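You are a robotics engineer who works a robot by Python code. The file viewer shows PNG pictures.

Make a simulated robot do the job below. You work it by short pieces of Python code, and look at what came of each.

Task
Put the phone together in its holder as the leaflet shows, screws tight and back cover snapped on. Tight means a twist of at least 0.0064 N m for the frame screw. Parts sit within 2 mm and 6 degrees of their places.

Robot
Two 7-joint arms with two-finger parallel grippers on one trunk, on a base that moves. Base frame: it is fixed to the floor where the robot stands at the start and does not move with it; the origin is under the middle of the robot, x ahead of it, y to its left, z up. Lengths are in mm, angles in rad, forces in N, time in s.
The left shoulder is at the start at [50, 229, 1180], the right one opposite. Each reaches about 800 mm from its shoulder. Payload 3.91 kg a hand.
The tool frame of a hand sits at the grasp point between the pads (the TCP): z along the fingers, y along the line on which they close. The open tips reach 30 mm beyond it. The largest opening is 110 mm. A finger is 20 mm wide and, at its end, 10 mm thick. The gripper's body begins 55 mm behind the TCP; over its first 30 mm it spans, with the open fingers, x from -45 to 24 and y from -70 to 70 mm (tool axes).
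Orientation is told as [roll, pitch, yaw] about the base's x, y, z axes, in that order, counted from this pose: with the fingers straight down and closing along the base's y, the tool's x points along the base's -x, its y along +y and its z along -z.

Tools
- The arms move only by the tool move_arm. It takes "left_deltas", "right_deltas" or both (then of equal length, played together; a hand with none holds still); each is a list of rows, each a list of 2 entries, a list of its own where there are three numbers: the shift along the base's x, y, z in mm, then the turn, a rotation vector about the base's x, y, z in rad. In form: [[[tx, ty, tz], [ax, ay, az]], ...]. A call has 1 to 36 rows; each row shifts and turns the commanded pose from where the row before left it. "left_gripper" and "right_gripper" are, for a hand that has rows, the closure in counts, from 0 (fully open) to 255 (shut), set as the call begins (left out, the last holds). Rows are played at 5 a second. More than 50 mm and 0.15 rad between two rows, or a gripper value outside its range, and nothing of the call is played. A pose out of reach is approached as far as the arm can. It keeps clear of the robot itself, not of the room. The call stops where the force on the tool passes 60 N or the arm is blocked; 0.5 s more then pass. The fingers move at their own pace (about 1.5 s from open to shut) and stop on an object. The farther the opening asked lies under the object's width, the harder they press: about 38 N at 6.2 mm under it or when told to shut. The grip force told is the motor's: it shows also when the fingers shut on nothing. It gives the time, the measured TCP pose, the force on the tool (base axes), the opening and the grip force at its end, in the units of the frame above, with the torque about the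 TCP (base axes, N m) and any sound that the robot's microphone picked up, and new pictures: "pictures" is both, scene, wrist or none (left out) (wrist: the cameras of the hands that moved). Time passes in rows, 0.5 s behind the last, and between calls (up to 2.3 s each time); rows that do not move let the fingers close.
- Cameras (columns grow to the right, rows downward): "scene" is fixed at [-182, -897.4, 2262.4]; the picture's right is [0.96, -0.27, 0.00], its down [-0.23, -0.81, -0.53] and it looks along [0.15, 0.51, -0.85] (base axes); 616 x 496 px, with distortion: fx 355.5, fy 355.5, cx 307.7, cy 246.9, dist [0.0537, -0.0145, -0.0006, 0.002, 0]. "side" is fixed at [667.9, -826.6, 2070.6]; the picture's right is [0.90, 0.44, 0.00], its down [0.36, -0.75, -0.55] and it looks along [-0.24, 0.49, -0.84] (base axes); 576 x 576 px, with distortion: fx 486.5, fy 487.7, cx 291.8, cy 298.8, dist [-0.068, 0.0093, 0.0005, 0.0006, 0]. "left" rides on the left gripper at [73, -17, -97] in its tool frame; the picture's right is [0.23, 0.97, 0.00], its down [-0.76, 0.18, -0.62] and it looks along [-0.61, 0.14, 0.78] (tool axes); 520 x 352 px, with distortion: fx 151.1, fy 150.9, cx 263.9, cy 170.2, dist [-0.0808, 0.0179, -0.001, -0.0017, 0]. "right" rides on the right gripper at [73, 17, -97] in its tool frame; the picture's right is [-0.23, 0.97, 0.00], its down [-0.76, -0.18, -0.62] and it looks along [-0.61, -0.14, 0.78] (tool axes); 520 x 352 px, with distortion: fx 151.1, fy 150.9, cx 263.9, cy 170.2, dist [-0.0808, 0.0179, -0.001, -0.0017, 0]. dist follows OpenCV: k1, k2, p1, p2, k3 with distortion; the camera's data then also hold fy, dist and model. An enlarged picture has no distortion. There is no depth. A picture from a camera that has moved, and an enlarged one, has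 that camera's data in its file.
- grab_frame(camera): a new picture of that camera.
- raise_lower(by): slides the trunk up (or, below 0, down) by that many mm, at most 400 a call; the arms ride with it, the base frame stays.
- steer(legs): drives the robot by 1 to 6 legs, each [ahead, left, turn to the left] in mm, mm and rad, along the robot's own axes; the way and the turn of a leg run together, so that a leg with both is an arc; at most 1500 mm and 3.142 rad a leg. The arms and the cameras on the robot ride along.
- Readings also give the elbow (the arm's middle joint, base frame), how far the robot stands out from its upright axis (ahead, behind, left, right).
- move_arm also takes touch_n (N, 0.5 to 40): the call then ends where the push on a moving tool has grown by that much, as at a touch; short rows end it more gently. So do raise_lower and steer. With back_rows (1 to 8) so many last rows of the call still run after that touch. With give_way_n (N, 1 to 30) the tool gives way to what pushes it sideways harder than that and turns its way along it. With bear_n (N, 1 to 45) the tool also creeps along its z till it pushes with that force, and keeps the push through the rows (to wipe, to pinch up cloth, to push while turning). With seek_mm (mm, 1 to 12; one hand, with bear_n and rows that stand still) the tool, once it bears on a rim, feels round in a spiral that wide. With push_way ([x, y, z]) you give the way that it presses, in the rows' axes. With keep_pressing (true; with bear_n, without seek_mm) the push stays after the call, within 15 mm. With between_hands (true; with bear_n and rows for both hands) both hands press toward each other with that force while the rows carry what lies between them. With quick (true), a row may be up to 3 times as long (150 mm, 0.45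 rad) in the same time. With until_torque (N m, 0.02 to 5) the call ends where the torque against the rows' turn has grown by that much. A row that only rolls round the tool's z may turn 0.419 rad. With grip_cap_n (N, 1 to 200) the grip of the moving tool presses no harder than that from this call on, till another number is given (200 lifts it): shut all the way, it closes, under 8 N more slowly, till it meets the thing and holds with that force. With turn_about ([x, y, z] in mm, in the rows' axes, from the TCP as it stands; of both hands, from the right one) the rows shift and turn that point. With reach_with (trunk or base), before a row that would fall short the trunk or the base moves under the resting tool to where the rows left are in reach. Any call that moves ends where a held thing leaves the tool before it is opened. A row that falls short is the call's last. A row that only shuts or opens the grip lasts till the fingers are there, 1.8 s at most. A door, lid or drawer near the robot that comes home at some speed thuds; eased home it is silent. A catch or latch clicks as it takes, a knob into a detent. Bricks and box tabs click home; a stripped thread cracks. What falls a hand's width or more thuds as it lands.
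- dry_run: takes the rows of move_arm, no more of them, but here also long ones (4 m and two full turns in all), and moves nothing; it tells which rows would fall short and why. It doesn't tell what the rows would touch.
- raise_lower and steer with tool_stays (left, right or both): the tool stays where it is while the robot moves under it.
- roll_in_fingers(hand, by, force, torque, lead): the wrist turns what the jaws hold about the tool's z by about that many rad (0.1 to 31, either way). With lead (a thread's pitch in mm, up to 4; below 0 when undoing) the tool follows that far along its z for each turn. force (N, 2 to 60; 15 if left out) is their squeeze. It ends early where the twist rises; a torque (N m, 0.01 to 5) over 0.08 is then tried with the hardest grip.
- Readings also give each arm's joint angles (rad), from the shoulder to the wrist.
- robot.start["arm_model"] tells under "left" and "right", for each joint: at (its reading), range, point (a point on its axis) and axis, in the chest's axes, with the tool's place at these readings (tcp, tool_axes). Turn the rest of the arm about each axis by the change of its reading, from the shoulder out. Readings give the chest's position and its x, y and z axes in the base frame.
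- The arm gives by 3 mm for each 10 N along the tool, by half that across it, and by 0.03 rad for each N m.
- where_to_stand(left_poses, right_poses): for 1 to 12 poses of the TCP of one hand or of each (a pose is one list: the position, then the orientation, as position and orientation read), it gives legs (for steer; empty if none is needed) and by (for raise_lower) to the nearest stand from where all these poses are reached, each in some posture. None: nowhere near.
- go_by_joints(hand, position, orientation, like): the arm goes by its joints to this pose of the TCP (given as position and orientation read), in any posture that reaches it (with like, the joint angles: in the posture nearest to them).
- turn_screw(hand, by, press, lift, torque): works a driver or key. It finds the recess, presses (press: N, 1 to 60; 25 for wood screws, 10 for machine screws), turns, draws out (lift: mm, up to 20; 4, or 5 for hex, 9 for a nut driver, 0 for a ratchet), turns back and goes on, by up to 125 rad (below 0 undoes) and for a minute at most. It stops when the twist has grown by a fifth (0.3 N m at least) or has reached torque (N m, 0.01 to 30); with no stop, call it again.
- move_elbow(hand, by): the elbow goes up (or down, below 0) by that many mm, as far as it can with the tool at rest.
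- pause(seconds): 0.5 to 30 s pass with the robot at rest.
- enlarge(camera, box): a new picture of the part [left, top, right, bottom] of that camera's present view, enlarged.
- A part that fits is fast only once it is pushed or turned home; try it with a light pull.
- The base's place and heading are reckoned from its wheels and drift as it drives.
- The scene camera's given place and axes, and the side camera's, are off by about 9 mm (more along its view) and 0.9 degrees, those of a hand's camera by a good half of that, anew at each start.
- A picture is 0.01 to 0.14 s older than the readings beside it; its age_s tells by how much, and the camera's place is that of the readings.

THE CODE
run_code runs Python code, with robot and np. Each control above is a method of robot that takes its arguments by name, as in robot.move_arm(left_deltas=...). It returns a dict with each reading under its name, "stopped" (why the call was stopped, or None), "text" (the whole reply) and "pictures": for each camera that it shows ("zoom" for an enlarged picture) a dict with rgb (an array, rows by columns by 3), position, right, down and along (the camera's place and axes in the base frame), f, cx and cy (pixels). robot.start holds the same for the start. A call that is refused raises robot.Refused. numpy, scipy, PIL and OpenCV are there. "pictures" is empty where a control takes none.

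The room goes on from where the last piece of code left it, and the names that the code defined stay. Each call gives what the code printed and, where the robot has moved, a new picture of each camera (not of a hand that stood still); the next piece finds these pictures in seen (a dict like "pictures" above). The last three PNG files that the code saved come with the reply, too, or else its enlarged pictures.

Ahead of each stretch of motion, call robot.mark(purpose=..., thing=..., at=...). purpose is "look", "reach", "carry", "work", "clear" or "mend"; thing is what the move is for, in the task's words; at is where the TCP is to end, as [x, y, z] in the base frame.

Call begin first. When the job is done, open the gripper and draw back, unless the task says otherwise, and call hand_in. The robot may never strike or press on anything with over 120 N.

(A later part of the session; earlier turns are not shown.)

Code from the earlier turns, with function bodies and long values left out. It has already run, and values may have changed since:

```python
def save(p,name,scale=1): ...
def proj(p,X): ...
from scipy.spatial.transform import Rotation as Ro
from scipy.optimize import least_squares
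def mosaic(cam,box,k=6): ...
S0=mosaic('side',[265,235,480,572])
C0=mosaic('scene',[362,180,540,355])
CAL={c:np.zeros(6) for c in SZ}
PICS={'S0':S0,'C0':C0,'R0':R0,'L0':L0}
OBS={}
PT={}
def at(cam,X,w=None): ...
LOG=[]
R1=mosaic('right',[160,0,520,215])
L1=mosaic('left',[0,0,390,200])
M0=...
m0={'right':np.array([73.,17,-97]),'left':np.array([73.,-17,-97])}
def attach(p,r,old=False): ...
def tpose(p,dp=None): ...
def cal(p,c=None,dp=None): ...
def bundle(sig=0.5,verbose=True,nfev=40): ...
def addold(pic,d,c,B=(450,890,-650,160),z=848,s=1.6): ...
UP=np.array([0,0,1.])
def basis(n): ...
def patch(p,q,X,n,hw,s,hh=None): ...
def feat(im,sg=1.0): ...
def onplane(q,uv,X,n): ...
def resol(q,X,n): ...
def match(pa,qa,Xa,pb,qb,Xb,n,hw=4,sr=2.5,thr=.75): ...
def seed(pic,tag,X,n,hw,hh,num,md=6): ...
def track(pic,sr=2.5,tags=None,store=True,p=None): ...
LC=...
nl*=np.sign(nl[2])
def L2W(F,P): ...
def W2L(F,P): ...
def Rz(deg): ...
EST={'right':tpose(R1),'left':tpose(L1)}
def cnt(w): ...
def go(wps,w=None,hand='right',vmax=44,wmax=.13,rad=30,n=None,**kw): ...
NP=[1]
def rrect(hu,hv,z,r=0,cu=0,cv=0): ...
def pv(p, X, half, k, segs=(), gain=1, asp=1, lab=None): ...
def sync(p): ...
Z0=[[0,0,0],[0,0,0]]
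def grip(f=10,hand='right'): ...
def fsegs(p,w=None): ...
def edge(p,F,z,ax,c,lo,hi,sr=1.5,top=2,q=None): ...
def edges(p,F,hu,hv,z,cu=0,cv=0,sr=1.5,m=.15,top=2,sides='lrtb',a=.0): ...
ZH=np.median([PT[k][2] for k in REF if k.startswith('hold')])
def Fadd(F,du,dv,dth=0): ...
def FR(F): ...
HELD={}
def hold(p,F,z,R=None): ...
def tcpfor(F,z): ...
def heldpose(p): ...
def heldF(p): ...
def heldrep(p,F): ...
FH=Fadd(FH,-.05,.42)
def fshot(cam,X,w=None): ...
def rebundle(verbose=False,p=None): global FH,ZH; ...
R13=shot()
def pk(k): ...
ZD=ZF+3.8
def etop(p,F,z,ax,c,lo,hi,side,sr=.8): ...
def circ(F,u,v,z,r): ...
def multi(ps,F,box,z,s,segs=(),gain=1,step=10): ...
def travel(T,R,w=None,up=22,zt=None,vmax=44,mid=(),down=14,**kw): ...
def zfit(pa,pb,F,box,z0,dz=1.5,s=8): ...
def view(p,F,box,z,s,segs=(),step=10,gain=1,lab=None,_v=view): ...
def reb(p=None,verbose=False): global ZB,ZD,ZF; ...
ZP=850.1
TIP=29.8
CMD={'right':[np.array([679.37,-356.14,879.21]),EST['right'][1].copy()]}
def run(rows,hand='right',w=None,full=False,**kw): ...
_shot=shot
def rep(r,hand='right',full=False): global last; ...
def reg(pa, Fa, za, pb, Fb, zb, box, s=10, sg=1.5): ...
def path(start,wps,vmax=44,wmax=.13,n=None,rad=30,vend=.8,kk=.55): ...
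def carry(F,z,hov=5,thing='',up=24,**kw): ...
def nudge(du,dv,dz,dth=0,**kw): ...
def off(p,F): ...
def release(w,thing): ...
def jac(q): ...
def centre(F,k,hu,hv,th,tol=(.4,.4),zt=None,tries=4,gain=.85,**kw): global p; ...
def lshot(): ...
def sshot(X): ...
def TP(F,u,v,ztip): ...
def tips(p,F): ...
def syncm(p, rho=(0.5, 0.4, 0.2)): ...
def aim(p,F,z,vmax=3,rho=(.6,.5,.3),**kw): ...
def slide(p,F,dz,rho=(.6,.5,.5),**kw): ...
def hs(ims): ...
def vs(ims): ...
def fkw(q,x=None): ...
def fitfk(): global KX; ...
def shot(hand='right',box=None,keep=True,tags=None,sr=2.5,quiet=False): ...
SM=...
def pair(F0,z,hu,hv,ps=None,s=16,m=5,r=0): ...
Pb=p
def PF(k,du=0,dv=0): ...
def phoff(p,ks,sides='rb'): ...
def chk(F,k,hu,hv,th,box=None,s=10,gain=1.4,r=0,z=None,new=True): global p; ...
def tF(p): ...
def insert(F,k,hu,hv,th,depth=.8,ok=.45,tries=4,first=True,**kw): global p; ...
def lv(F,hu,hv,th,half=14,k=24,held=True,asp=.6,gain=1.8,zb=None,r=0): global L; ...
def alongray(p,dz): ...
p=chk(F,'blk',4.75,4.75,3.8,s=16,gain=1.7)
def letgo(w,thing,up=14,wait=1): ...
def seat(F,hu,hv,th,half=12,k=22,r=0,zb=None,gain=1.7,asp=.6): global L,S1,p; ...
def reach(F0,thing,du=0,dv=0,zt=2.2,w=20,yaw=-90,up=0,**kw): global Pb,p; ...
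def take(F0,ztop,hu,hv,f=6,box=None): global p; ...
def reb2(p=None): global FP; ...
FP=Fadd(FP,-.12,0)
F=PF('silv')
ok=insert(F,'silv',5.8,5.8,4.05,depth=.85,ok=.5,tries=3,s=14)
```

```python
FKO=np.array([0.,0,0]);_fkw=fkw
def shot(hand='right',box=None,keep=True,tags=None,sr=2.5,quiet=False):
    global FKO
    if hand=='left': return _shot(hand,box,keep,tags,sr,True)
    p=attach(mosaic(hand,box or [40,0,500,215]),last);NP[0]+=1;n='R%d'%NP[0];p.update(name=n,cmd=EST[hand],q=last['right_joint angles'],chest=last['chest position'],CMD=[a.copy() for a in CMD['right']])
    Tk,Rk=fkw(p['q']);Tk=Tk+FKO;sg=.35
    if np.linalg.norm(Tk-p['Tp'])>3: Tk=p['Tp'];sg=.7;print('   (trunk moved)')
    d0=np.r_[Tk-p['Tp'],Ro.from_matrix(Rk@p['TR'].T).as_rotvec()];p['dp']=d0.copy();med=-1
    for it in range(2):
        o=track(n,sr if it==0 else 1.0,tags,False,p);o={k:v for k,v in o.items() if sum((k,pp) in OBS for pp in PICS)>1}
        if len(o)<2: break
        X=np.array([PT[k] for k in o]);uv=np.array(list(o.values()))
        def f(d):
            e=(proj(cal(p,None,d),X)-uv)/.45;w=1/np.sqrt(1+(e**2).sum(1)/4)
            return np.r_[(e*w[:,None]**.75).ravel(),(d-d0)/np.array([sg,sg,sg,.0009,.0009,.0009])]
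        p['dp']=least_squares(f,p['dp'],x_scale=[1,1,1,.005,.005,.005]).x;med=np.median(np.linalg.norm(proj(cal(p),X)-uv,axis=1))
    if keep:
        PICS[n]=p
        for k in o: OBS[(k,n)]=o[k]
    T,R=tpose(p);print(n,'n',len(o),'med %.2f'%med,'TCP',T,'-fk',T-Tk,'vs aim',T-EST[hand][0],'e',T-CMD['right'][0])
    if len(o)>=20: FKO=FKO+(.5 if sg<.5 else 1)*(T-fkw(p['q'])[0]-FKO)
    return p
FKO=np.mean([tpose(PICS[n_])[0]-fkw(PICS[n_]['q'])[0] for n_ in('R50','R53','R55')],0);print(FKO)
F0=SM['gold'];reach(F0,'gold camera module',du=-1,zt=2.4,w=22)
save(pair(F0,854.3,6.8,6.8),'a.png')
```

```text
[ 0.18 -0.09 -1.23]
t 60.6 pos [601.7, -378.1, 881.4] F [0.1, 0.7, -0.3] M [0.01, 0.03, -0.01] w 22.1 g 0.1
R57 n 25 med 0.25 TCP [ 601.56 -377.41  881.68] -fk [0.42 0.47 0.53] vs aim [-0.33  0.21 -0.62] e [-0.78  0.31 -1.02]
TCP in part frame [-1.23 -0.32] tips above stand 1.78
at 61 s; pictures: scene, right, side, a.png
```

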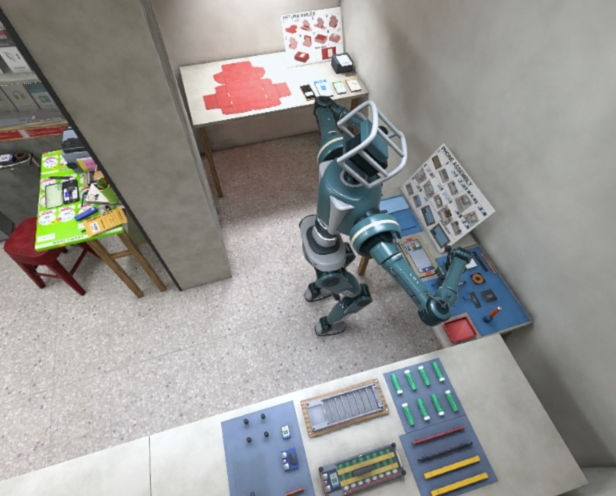

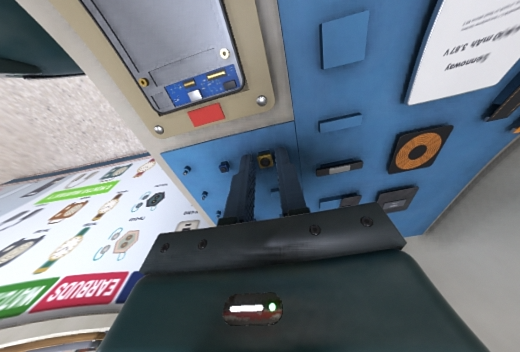

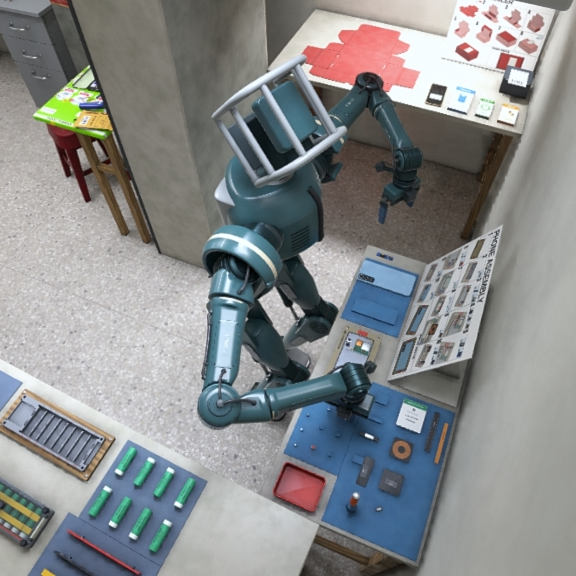

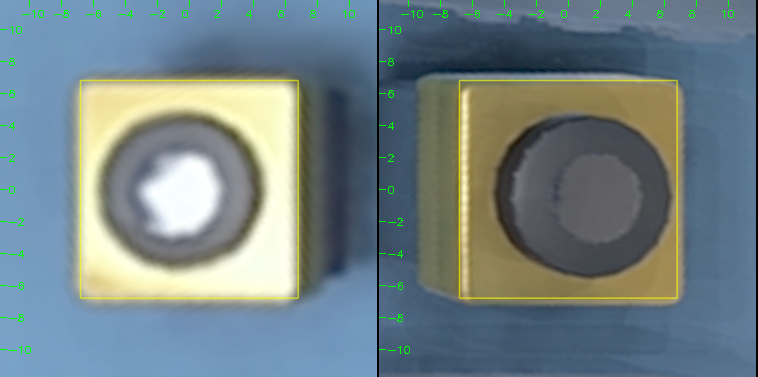

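```python
def holdrise(F0,Fh,zb=None,centre=True):
    zb=ZP if zb is None else zb
    d=W2L(F0,[Fh[0],Fh[1],0])[0];C=W2L(F0,cal(p)['position'])[0];dz=np.clip(d[0]/(-C[0]/(C[2]-zb-3)),0,1)
    o=W2L(Fh,tpose(p)[0])[0];hold(p,Fadd(Fh,0,o[1]/2 if centre else 0,((tF(p)[2]-Fh[2])+45)%90-45 if centre else 0),zb);alongray(p,dz);print('rise %.2f'%dz);syncm(p,(0,0,0))
F0=Fadd(F0,0.03,-.2);Fh=take(F0,854.7,6.85,6.85)
if abs(last['right_gripper_width']-13.5)<.6:
    holdrise(F0,Fh)
    F=PF('gold');carry(F,ZD,3.5,'gold camera module',up=20)
    chk(F,'gold',6.85,6.85,4.6,s=14,gain=1.4);phoff(p,('fc',),'rb')
    save(lv(F,6.85,6.85,4.6,half=12,k=20,gain=1.3),'b.png')
```

```text
t 61.8 pos [601.7, -378.1, 881.3] F [0.14, -0.08, 0.38] M [-0.02, 0.01, 0.02] w 13.2 g 4.9
R58 n 25 med 0.24 TCP [ 601.51 -377.37  881.56] -fk [-0.12  0.01  0.14] vs aim [-0.05  0.04 -0.12] e [-0.83  0.35 -1.14]
reg [ 0.2  -0.19 -0.44] ncc 0.97
TCP in part frame [ -1.5    0.01 881.56] yaw diff 0.08
rise 0.30
t 64.3 pos [529.7, -159.3, 893.8] F [-0.1, 0.6, 0.3] M [0.03, -0.01, -0.03] w 13.2 g 5.0
R59 n 41 med 0.36 TCP [ 529.44 -158.81  893.72] -fk [-0.75 -0.01  0.17] vs aim [ 0.46 -0.5   1.08] e [ 0.01 -0.4   0.68]
held part in target frame [  0.55   0.44 862.56] turn about u,v,z [ 0.   -0.05  0.07]
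   part bottom 4.58, tips 5.95 above deck
fc
   r -70.44 [(-70.38, 302)] | [(-70.38, 262)]
   b -5.80 [(-6.14, 62), (-5.78, -212)] | [(-5.82, -193), (-5.38, 60)]
at 64 s; pictures: scene, right, side, a.png, b.png
```

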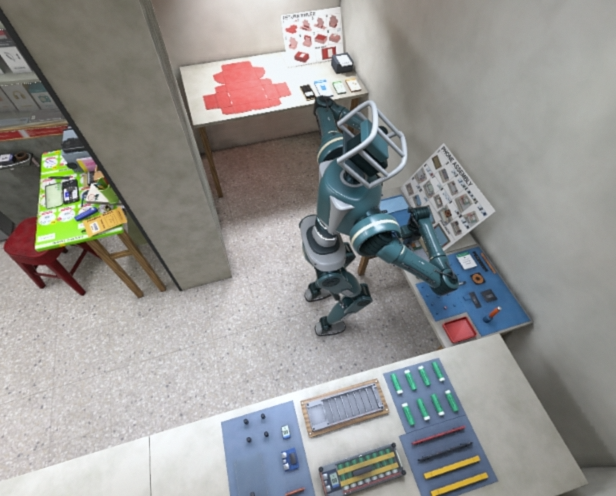

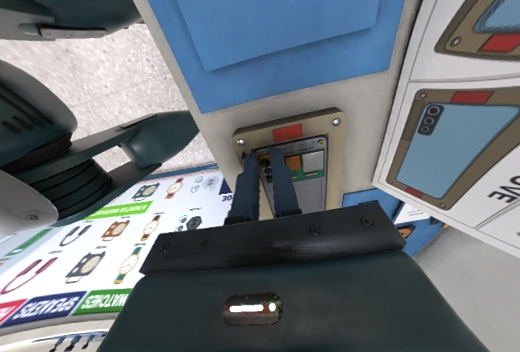

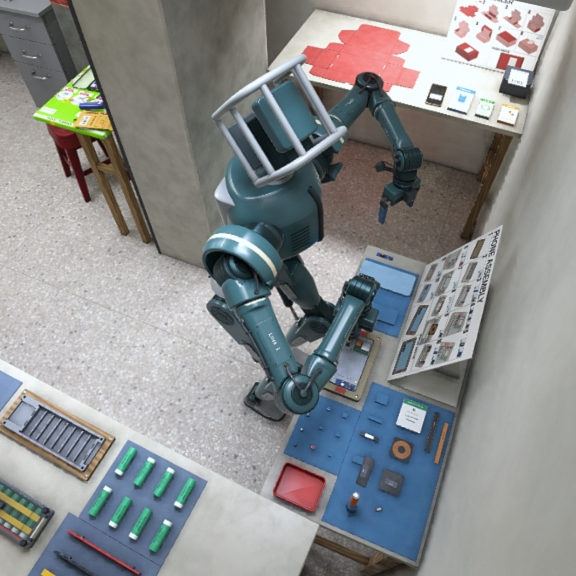

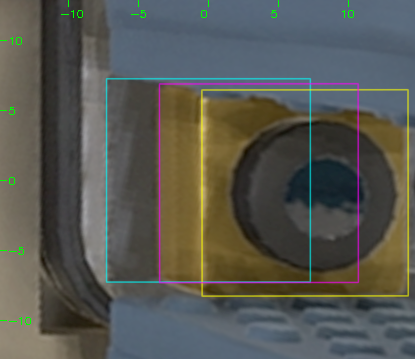

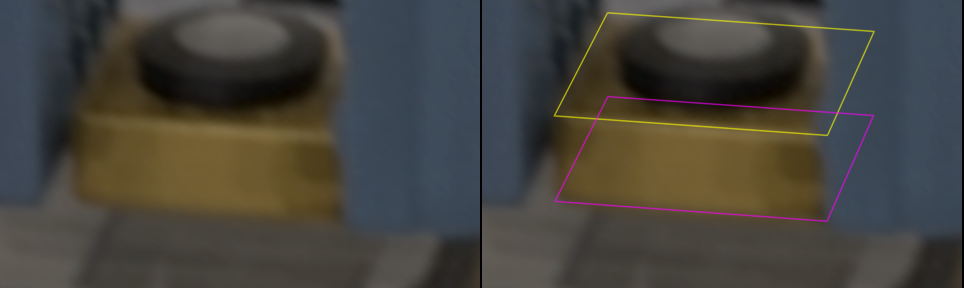

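```python
ok=insert(F,'gold',6.85,6.85,4.6,depth=.85,ok=.45,tries=4,s=14);print(ok)
if ok and np.abs(off(p,F)[:2]).max()<.6:
    letgo(17.5,'gold camera module');seat(F,6.85,6.85,4.6,gain=1.3,k=18)
```

```text
t 65.0 pos [530.0, -158.3, 890.0] F [-0.2, -0.9, 2.6] M [-0.04, -0.05, 0.01] w 13.2 g 5.3
R61 n 35 med 0.31 TCP [ 529.6  -157.77  889.28] -fk [ 0.39 -0.49  0.81] vs aim [0.63 0.51 0.99] e [0.45 0.36 0.91]
held part in target frame [ -0.52   0.68 858.11] turn about u,v,z [0.05 0.01 0.11]
   part bottom 0.14, tips 1.50 above deck
t 66.0 pos [529.2, -159.6, 889.0] F [-0.6, 0.5, 2.0] M [0.08, 0.02, 0.01] w 13.2 g 5.5
R62 n 35 med 0.26 TCP [ 529.12 -158.6   888.59] -fk [0.2  0.22 0.11] vs aim [ 0.17 -0.28 -0.49] e [ 0.35 -0.    0.43]
held part in target frame [  0.24   0.19 857.42] turn about u,v,z [0.11 0.11 0.09]
   part bottom -0.56, tips 0.81 above deck
True
t 67.4 pos [528.6, -160.6, 901.4] F [0.3, 0.3, 0.5] M [0.05, -0.03, -0.03] w 17.6 g 0.0
R63 n 44 med 0.18 TCP [ 527.77 -160.15  900.72] -fk [-0.22 -0.1  -0.39] vs aim [-1.35 -1.55 -1.87] e [-1.   -1.55 -1.44]
at 67 s; pictures: scene, right, side, a.png
```

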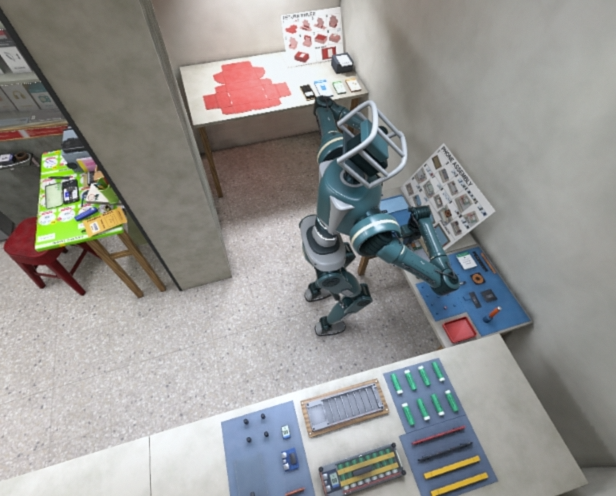

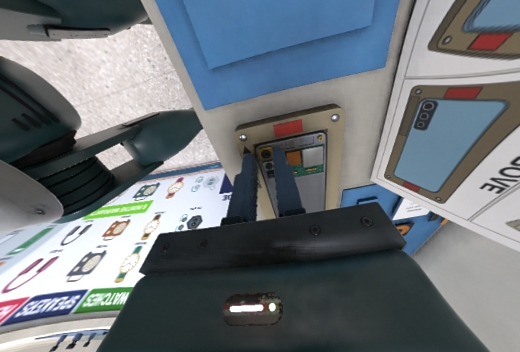

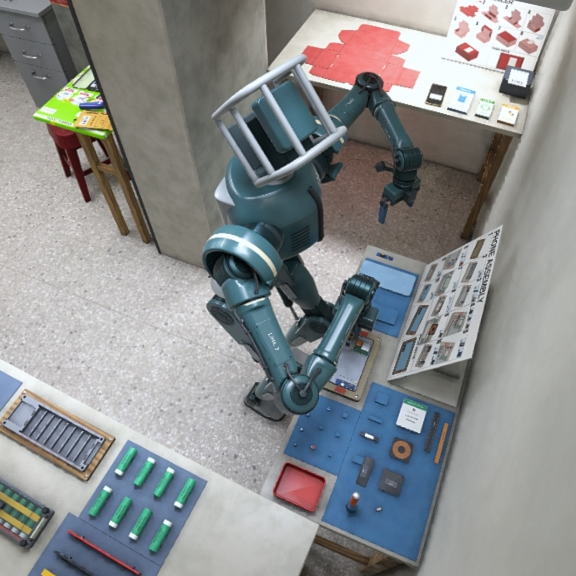

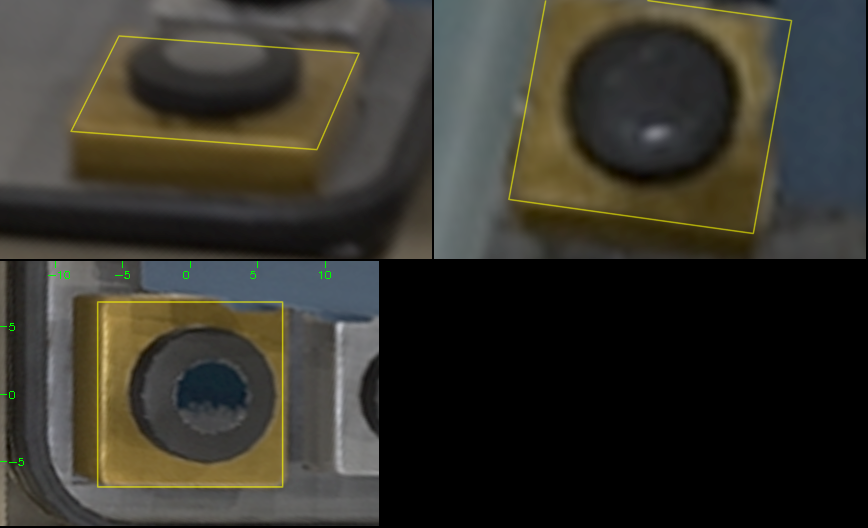

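```python
EM=np.array([-.45,.05,-.55])
F0=SM['fc'];reach(F0,'front camera',du=-3,zt=1.4,w=17.5)
save(pair(F0,852.6,4.25,4.25),'a.png')
```

```text
t 69.8 pos [557.5, -378.2, 879.9] F [0.4, 0.9, 0.0] M [0.02, 0.01, 0.01] w 17.6 g 0.0
R65 n 18 med 0.20 TCP [ 557.38 -377.92  880.48] -fk [-0.39 -0.37 -0.24] vs aim [ 0.4   0.3  -0.82] e [-0.05  0.35 -1.37]
TCP in part frame [-3.28  0.42] tips above stand 0.58
at 70 s; pictures: scene, right, side, a.png
```

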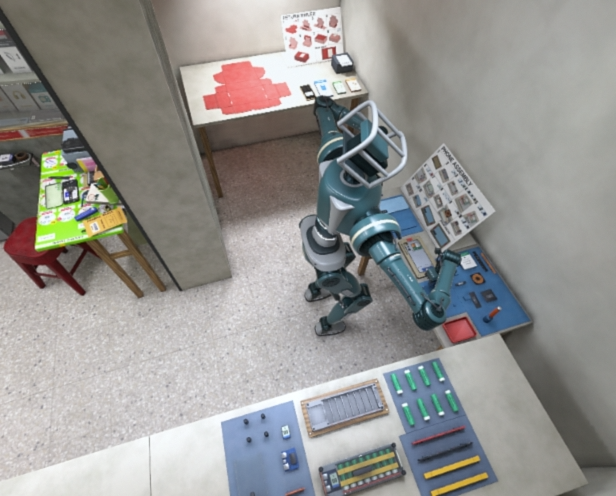

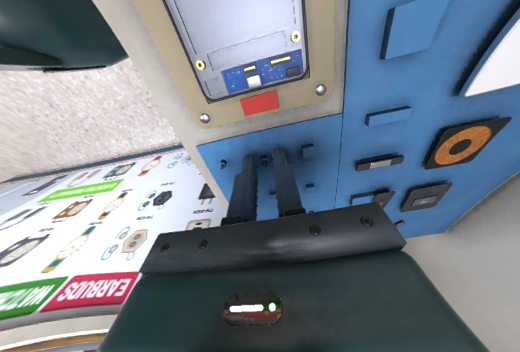

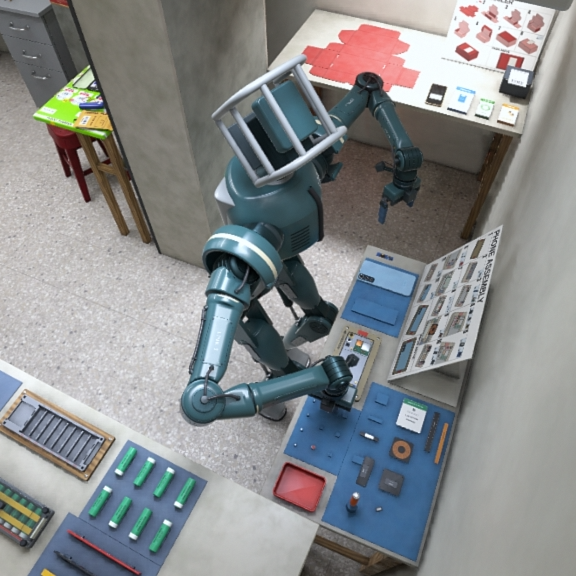

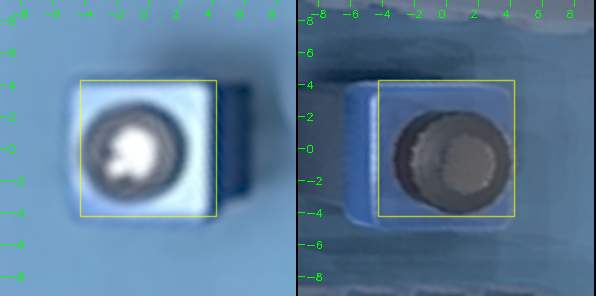

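```python
def zadj(F0,zt,lo=.3,hi=.3,zb=None,tries=2):
    global p,Pb
    zb=ZP if zb is None else zb
    for i in range(tries):
        d=zb+zt-(tpose(p)[0][2]-TIP)
        if -hi<d<lo: break
        sync(p);run([[[0,0,d*.55],[0,0,0]],[[0,0,d*.45],[0,0,0]],Z0]);p=shot();Pb=p;print('tips above stand %.2f'%(tpose(p)[0][2]-TIP-zb))
    d=zb+zt-(tpose(p)[0][2]-TIP);return -hi<d<lo
F0=Fadd(F0,-.5,-.5)
if zadj(F0,1.4,.4,.35):
    Fh=take(F0,852.75,4.3,4.3)
    if abs(last['right_gripper_width']-8.5)<.6:
        holdrise(F0,Fh);F=PF('fc');carry(F,ZD,3.5,'front camera',up=20)
        chk(F,'fc',4.3,4.3,2.65,s=16,gain=1.5);phoff(p,('ear',),'lb')
        save(lv(F,4.3,4.3,2.65,half=10,k=22,gain=1.5),'b.png')
```

```text
t 70.8 pos [557.9, -377.9, 880.2] F [-1.5, 0.1, 0.1] M [-0.03, -0.02, 0.02] w 17.6 g 0.0
R66 n 18 med 0.22 TCP [ 557.39 -377.89  881.52] -fk [-0.08  0.18  0.08] vs aim [0.01 0.02 0.22] e [-0.04  0.38 -1.15]
tips above stand 1.62
t 71.8 pos [556.5, -378.8, 882.0] F [-0.1, 0.19, 0.2] M [-0.02, -0.03, 0.04] w 7.8 g 9.6
R67 n 18 med 0.19 TCP [ 557.64 -377.94  881.9 ] -fk [-0.3   0.27 -0.12] vs aim [ 0.25 -0.05  0.38] e [ 0.21  0.32 -0.77]
reg [ 0.13 -0.78 18.59] ncc 0.22
TCP in part frame [ -2.1    2.77 881.9 ] yaw diff -18.39
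at 72 s; pictures: scene, right, side, 1964_zoom.png, 1965_zoom.png, 1966_zoom.png
```

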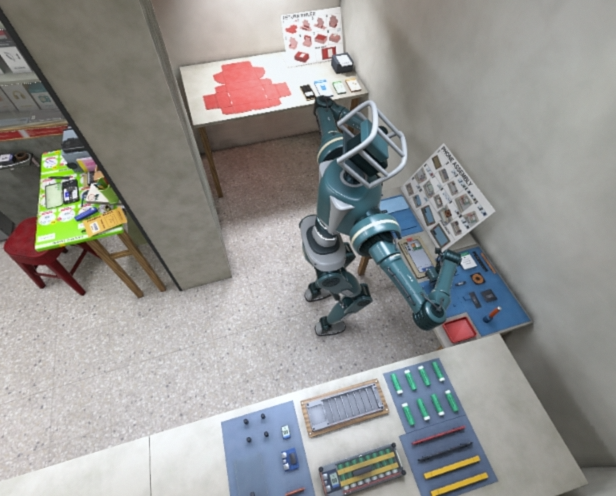

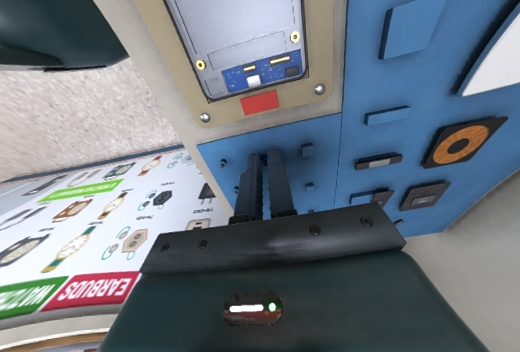

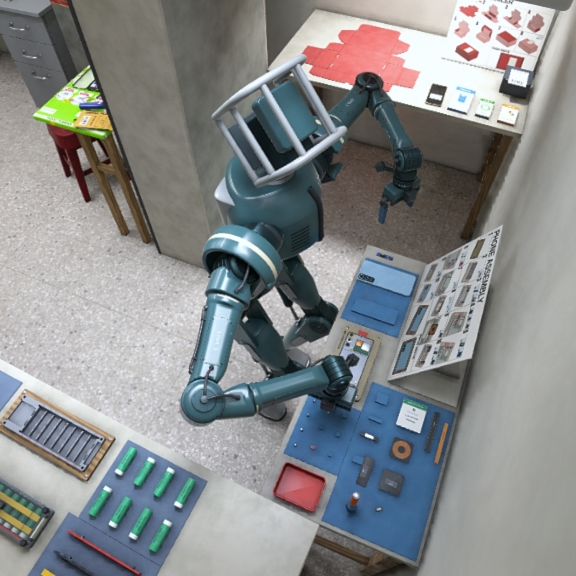

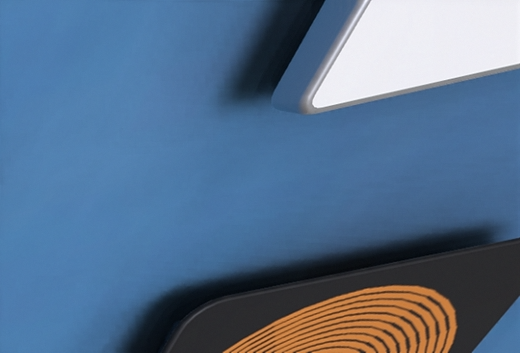

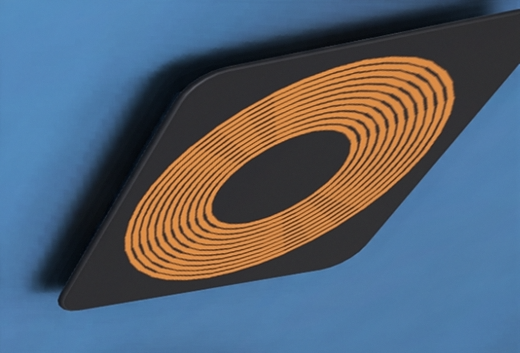

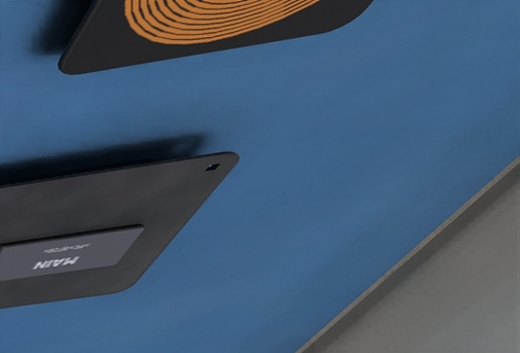

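```python
X=L2W(F0,[0,0,852])[0];L=lshot();S1=sshot(X);C1=at('scene',X,100)
save(vs([hs([pv(Pb,X,11,20,(),1.8),pv(p,X,11,20,fsegs(p),1.8)]),hs([pv(L,X,11,20,(),1.8),pv(S1,X,11,20,(),1.8),pv(C1,X,11,20,(),1.8)])]),'a.png')
```

```text
at 72 s; pictures: a.png
```

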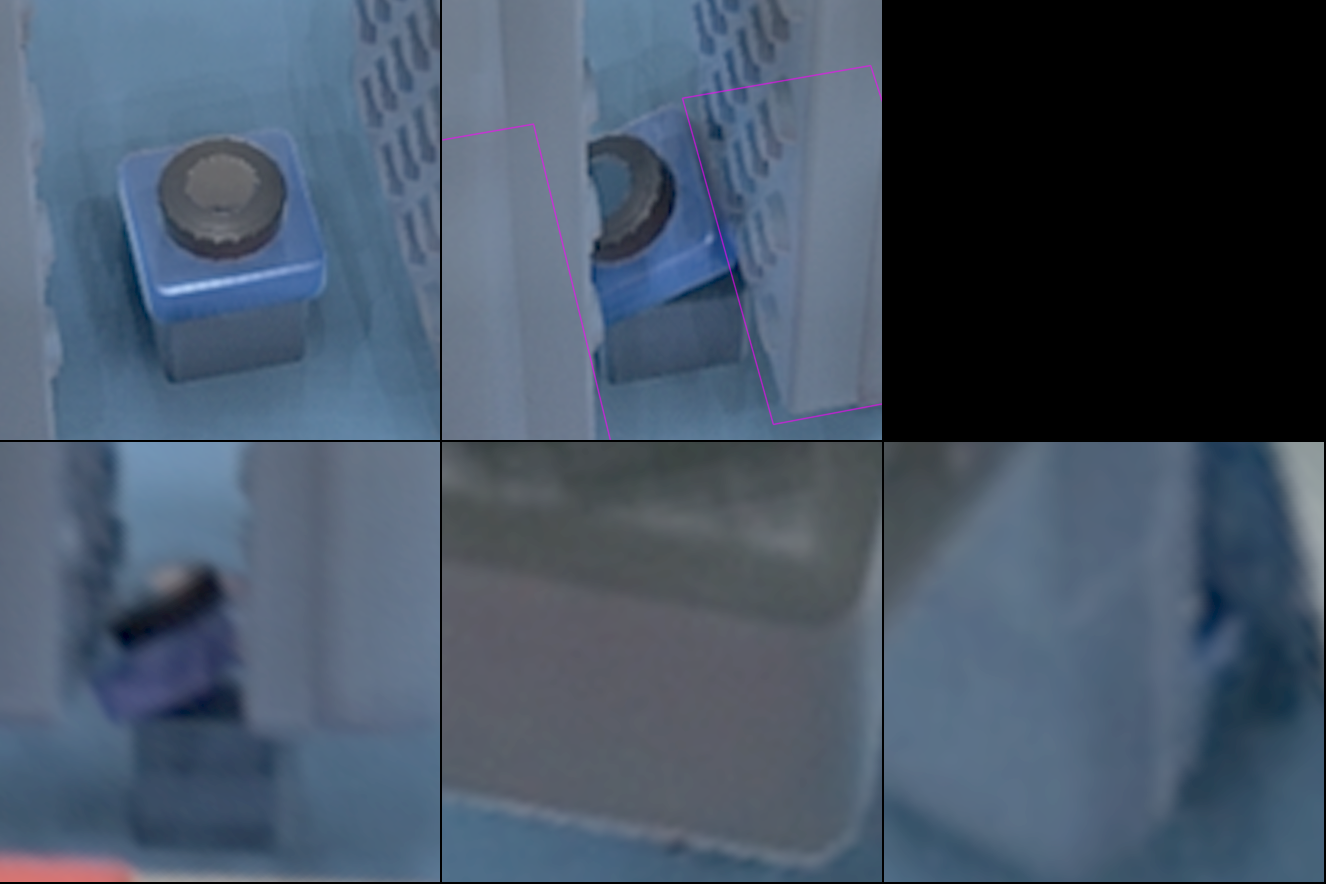

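```python
sync(p);robot.mark(purpose='mend',thing='front camera',at=EST['right'][0].tolist())
run([Z0],w=15);p=shot();Pb=p;L=lshot()
save(hs([pair(F0,852.75,4.3,4.3,(p,),20),pv(L,X,9,20,(),1.8)]),'a.png');print(W2L(F0,tpose(p)[0]),tpose(p)[0][2]-TIP-ZP)
```

```text
t 72.4 pos [556.4, -378.8, 882.0] F [0.13, 0.05, 0.61] M [0.01, -0.02, -0.01] w 14.7 g 0.1
R69 n 19 med 0.17 TCP [ 557.55 -377.97  881.97] -fk [-0.39  0.25 -0.04] vs aim [-0.09 -0.02  0.08] e [ 0.12  0.3  -0.7 ]
[[ -2.73   1.08 881.97]] 2.0735251815281117
at 72 s; pictures: scene, right, side, a.png
```

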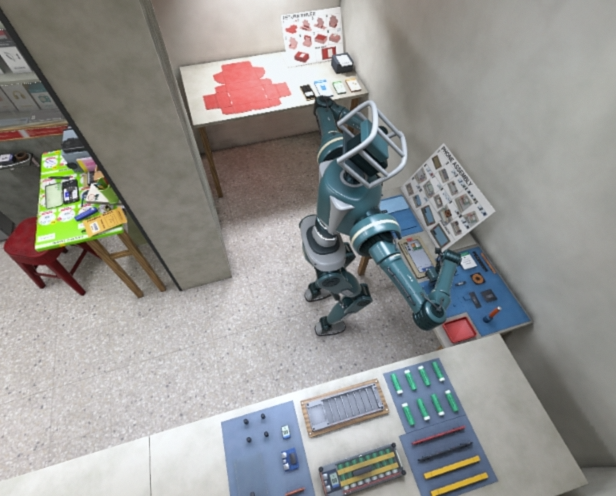

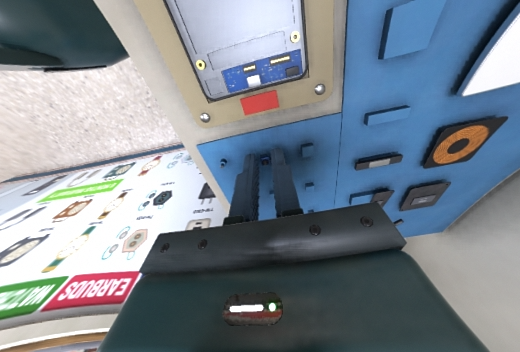

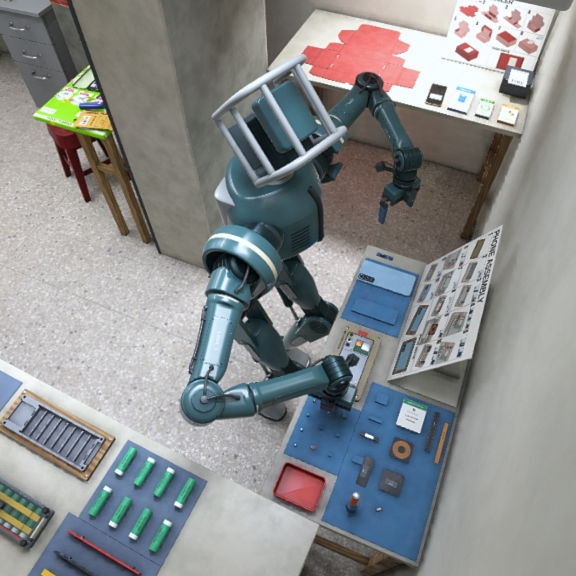

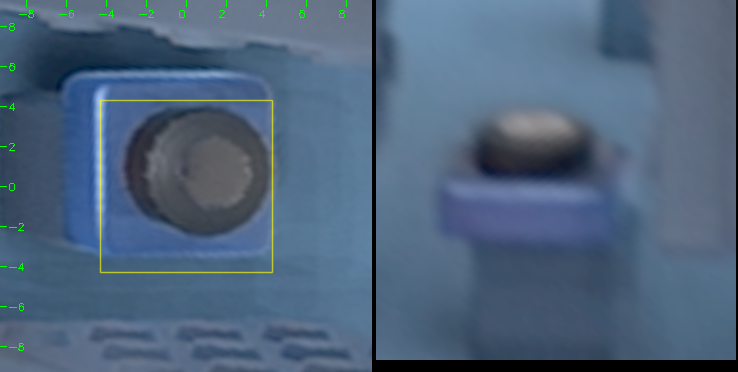

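```python
F0=Fadd(F0,-.05,.95);save(np.zeros((8,8,3)),'a.png')
if zadj(F0,1.0,.5,.3):
    Fh=take(F0,852.75,4.3,4.3)
    if abs(last['right_gripper_width']-8.5)<.5:
        holdrise(F0,Fh);F=PF('fc');carry(F,ZD,3.5,'front camera',up=20)
        chk(F,'fc',4.3,4.3,2.65,s=16,gain=1.5);phoff(p,('ear',),'lb')
        save(lv(F,4.3,4.3,2.65,half=10,k=22,gain=1.5),'b.png')
```

```text
t 73.1 pos [557.9, -379.5, 881.2] F [-0.5, -0.3, 0.5] M [0.02, -0.02, -0.02] w 14.7 g 0.0
R71 n 17 med 0.13 TCP [ 557.64 -378.01  880.81] -fk [-0.53  0.32 -0.55] vs aim [ 0.1  -0.04 -0.09] e [ 0.22  0.26 -0.79]
tips above stand 0.91
t 73.9 pos [558.2, -379.0, 880.3] F [-0.05, 0.38, 0.15] M [0.01, -0.02, -0.07] w 8.2 g 10.8
R72 n 18 med 0.17 TCP [ 558.55 -378.08  880.91] -fk [ 0.05  0.59 -0.02] vs aim [ 0.91 -0.07  0.1 ] e [ 1.13  0.19 -0.69]
reg [ 0.19  1.25 -0.61] ncc 0.92
TCP in part frame [ -2.71  -0.14 880.91] yaw diff 0.77
rise 0.28
t 76.4 pos [554.4, -152.9, 891.8] F [0.6, 0.0, -0.1] M [0.01, -0.04, 0.02] w 8.2 g 8.3
R73 n 44 med 0.12 TCP [ 555.29 -151.98  892.36] -fk [ 0.34 -0.53  0.58] vs aim [0.54 0.82 0.36] e [ 0.09  0.87 -0.19]
held part in target frame [ -0.87   0.65 861.83] turn about u,v,z [0.13 0.14 0.03]
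   part bottom 3.85, tips 4.58 above deck
ear
   l -80.04 [(-80.06, 10), (-79.74, -14)] | [(-80.06, 46), (-79.66, -170)]
   b 8.66 [(8.12, 9), (8.68, 5)] | [(7.76, 9), (8.28, 3)]
at 76 s; pictures: scene, right, side, a.png, b.png
```

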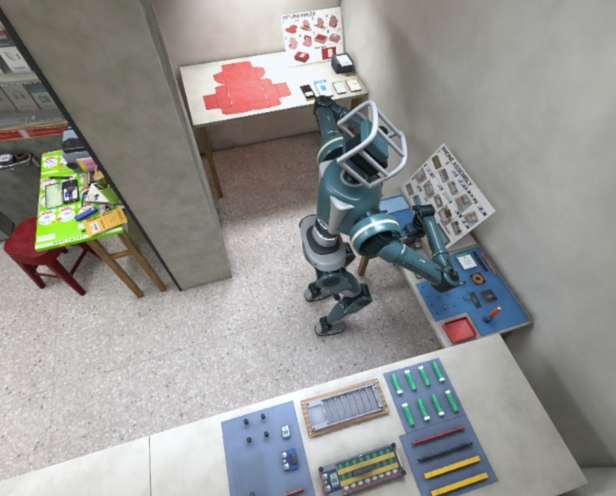

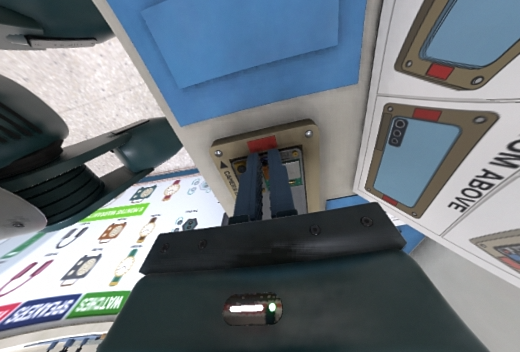

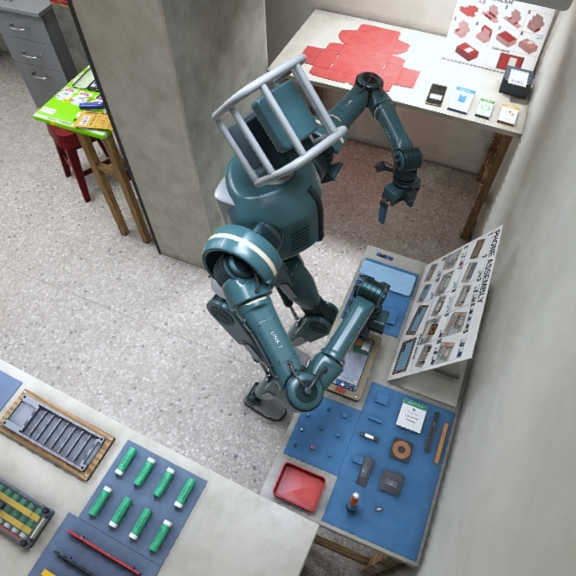

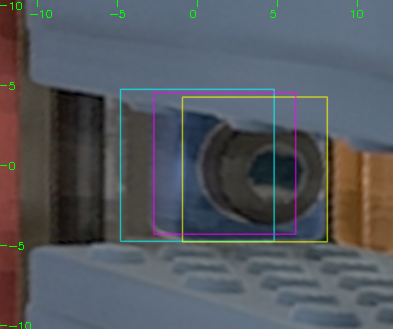

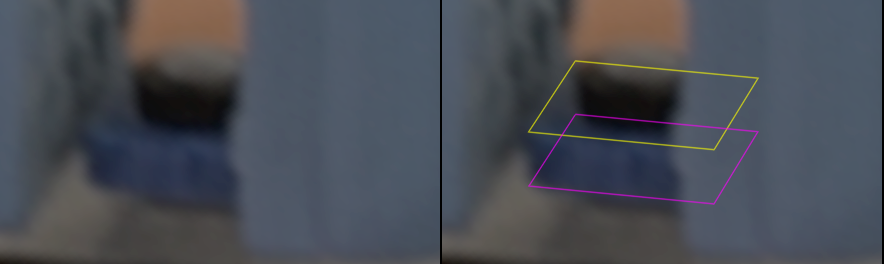

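```python
print(edge(R13,FH,ZD,'u',-81,-4,1,2.2,5));print(edge(p,FP,ZD,'u',-81,-4,1,2.2,5))
for n_ in('R59','R63'): print(n_,edge(PICS[n_],FP,ZD,'u',-81,-4,1,2.2,5),edge(PICS[n_],FP,ZD,'v',-5.8,-78,-73,.9,2),edge(PICS[n_],FP,ZD,'v',8.66,-78,-73,.9,2))
print(edge(R13,FH,ZD,'v',37.3,-70,-64,1.7,4),edge(p,FP,ZD,'v',37.3,-70,-64,1.7,4),edge(R13,FH,ZD,'v',-37.3,-70,-64,1.7,4),edge(p,FP,ZD,'v',-37.3,-70,-64,1.7,4))
save(view(p,FP,(-90,-40,-42,42),ZD,7,[L2W(FP,rrect(83,38.45,ZD,8,-.2))]),'a.png')
```

```text
[(-82.48, 223), (-82.0, -293), (-81.4, 608), (-80.04, -223)]
[(-82.68, 80), (-81.4, -63), (-81.0, 250), (-80.52, -64), (-79.72, -80)]
R59 [(-82.92, 112), (-81.2, 438), (-79.88, -184)] [(-5.78, -190), (-5.38, 48)] [(8.76, -134), (9.08, 33)]
R63 [(-82.76, 120), (-81.08, 459), (-79.72, -200)] [(-5.82, -195)] [(8.72, -120), (9.08, 31)]
[(36.56, -460), (37.12, 410), (37.8, -201), (38.48, 367)] [(36.8, -224), (37.2, 63), (38.28, 59), (38.8, 105)] [(-38.68, -560), (-38.32, 168), (-37.52, -323), (-36.88, 440)] [(-38.64, -321), (-37.56, -115), (-36.96, 186)]
at 76 s; pictures: a.png
```

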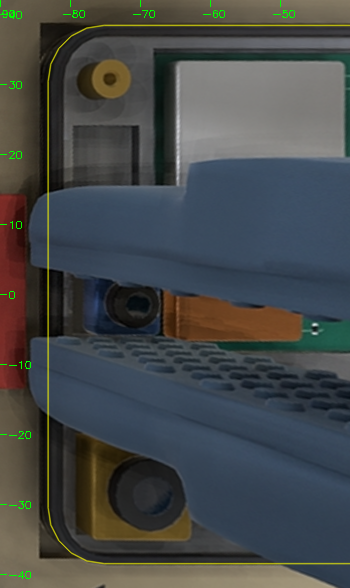

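```python
FP=Fadd(FP,.32,0);F=PF('fc')
aim(p,F,ZD-.35);chk(F,'fc',4.3,4.3,2.65,s=16,gain=1.5)
def good(F,tol=.4,zmax=.15): o=off(p,F);return abs(o[0])<tol and abs(o[1])<tol and o[2]<ZD+zmax
def trim(F,k,hu,hv,th,zt,tol=.4,zmax=.15,tries=4,**kw):
    for i in range(tries):
        if good(F,tol,zmax): return True
        o=off(p,F);fz=max(0,last['right_force'][2]);syncm(p,(.7,.7,1 if fz>1.2 else .6));Rm=FR(F);o2=W2L(F,EST['right'][0]+EST['right'][1]@HELD['t'])[0]
        dz=zt-o2[2];up=.3*fz if fz>1.2 else 0
        run([[(Rm@[-o2[0],-o2[1],up+min(dz,0)*.3+max(dz,0)]).tolist(),[0,0,0]],[[0,0,min(dz,0)*.7],[0,0,0]],Z0]);chk(F,k,hu,hv,th,**kw)
    return good(F,tol,zmax)
if trim(F,'fc',4.3,4.3,2.65,ZD-.3,tol=.42,s=16,gain=1.5):
    letgo(13,'front camera');seat(F,4.3,4.3,2.65,half=10,gain=1.5)
```

```text
t 77.1 pos [554.6, -152.9, 888.1] F [0.3, -0.2, 0.8] M [0.01, 0.0, -0.05] w 8.2 g 8.6
R75 n 42 med 0.09 TCP [ 554.76 -152.91  888.54] -fk [-0.05 -0.07  0.27] vs aim [0.05 0.29 0.38] e [-0.07  0.76 -0.06]
held part in target frame [ -0.28   0.05 858.01] turn about u,v,z [0.09 0.12 0.04]
   part bottom 0.04, tips 0.76 above deck
t 78.5 pos [553.9, -153.0, 902.2] F [0.1, -0.2, -1.2] M [-0.02, -0.03, -0.03] w 13.4 g 0.1
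R76 n 50 med 0.11 TCP [ 554.67 -153.27  901.98] -fk [-0.55 -0.02 -0.33] vs aim [-0.08 -0.36 -0.56] e [-0.16  0.39 -0.62]
at 79 s; pictures: scene, right, side, a.png
```

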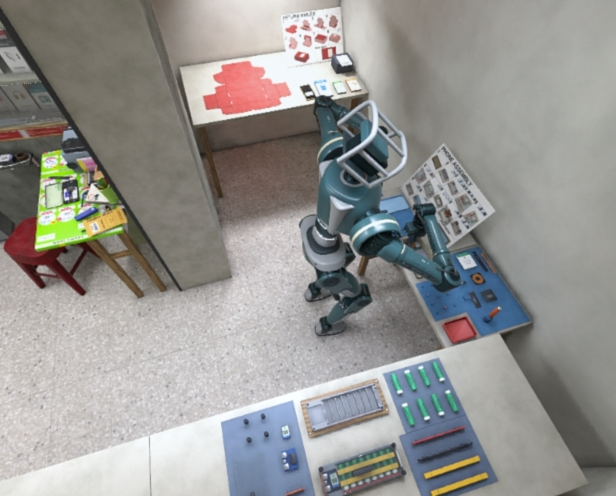

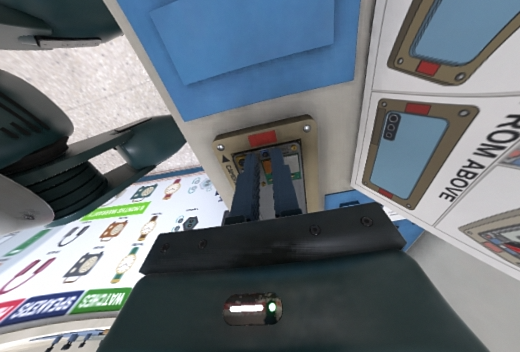

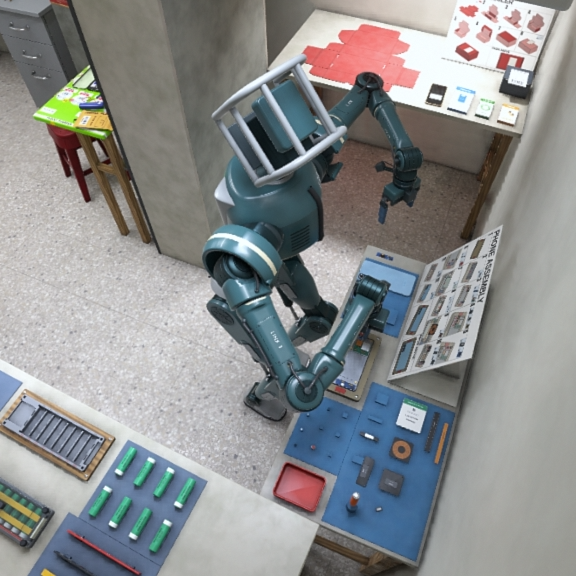

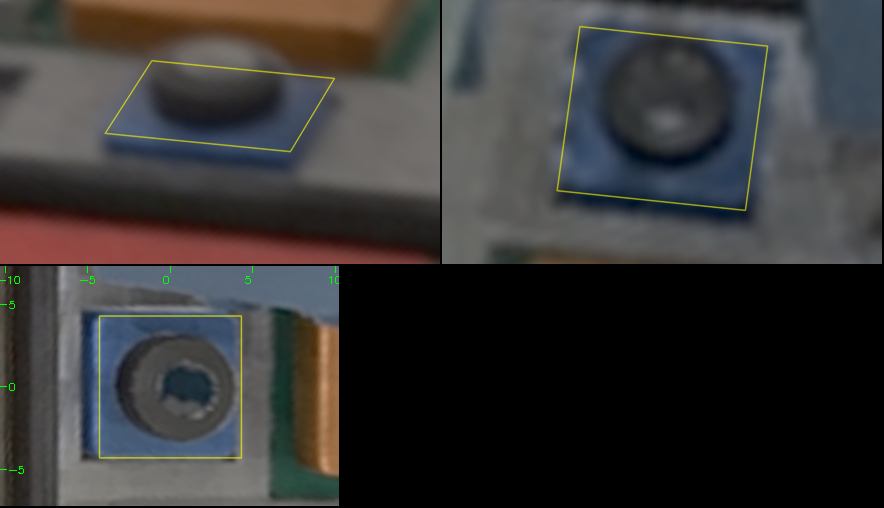

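```python
g=robot.grab_frame(camera='right')['pictures']['right'];c=CAL['right'];Rc=M0['right']@Ro.from_rotvec(c[3:]).as_matrix()
qt=dict(position=m0['right']+c[:3],right=Rc[:,0],down=Rc[:,1],along=Rc[:,2],f=151.1,fy=150.9,cx=263.9,cy=170.2,dist=g['dist'])
for uv in[(140,272),(157,235),(407,250),(379,203),(143,279),(412,256),(97,350),(478,350)]: print(uv,onplane(qt,uv,np.array([23.,0,0]),np.array([1.,0,0])).round(0),end=' ')
print(PT['drv'])
Fe=[764,-560,35]
save(vs([hs([view(q_,Fe,(-14,14,-14,14),845,11,(),2,1.4) for q_ in(S0,R1,L1,PICS['R41'])]),hs([pv(q_,[702,-578,905],70,4.4,(),1.3) for q_ in(C0,L1)])]),'a.png')
```

```text
(140, 272) [ 23. -54. -75.] (157, 235) [ 23. -56. -57.] (407, 250) [ 23.  54. -77.] (379, 203) [ 23.  56. -57.] (143, 279) [ 23. -50. -78.] (412, 256) [ 23.  54. -79.] (97, 350) [ 23. -53. -97.] (478, 350) [ 23.  52. -97.] [ 699.04 -576.58  966.56]
at 79 s; pictures: a.png
```

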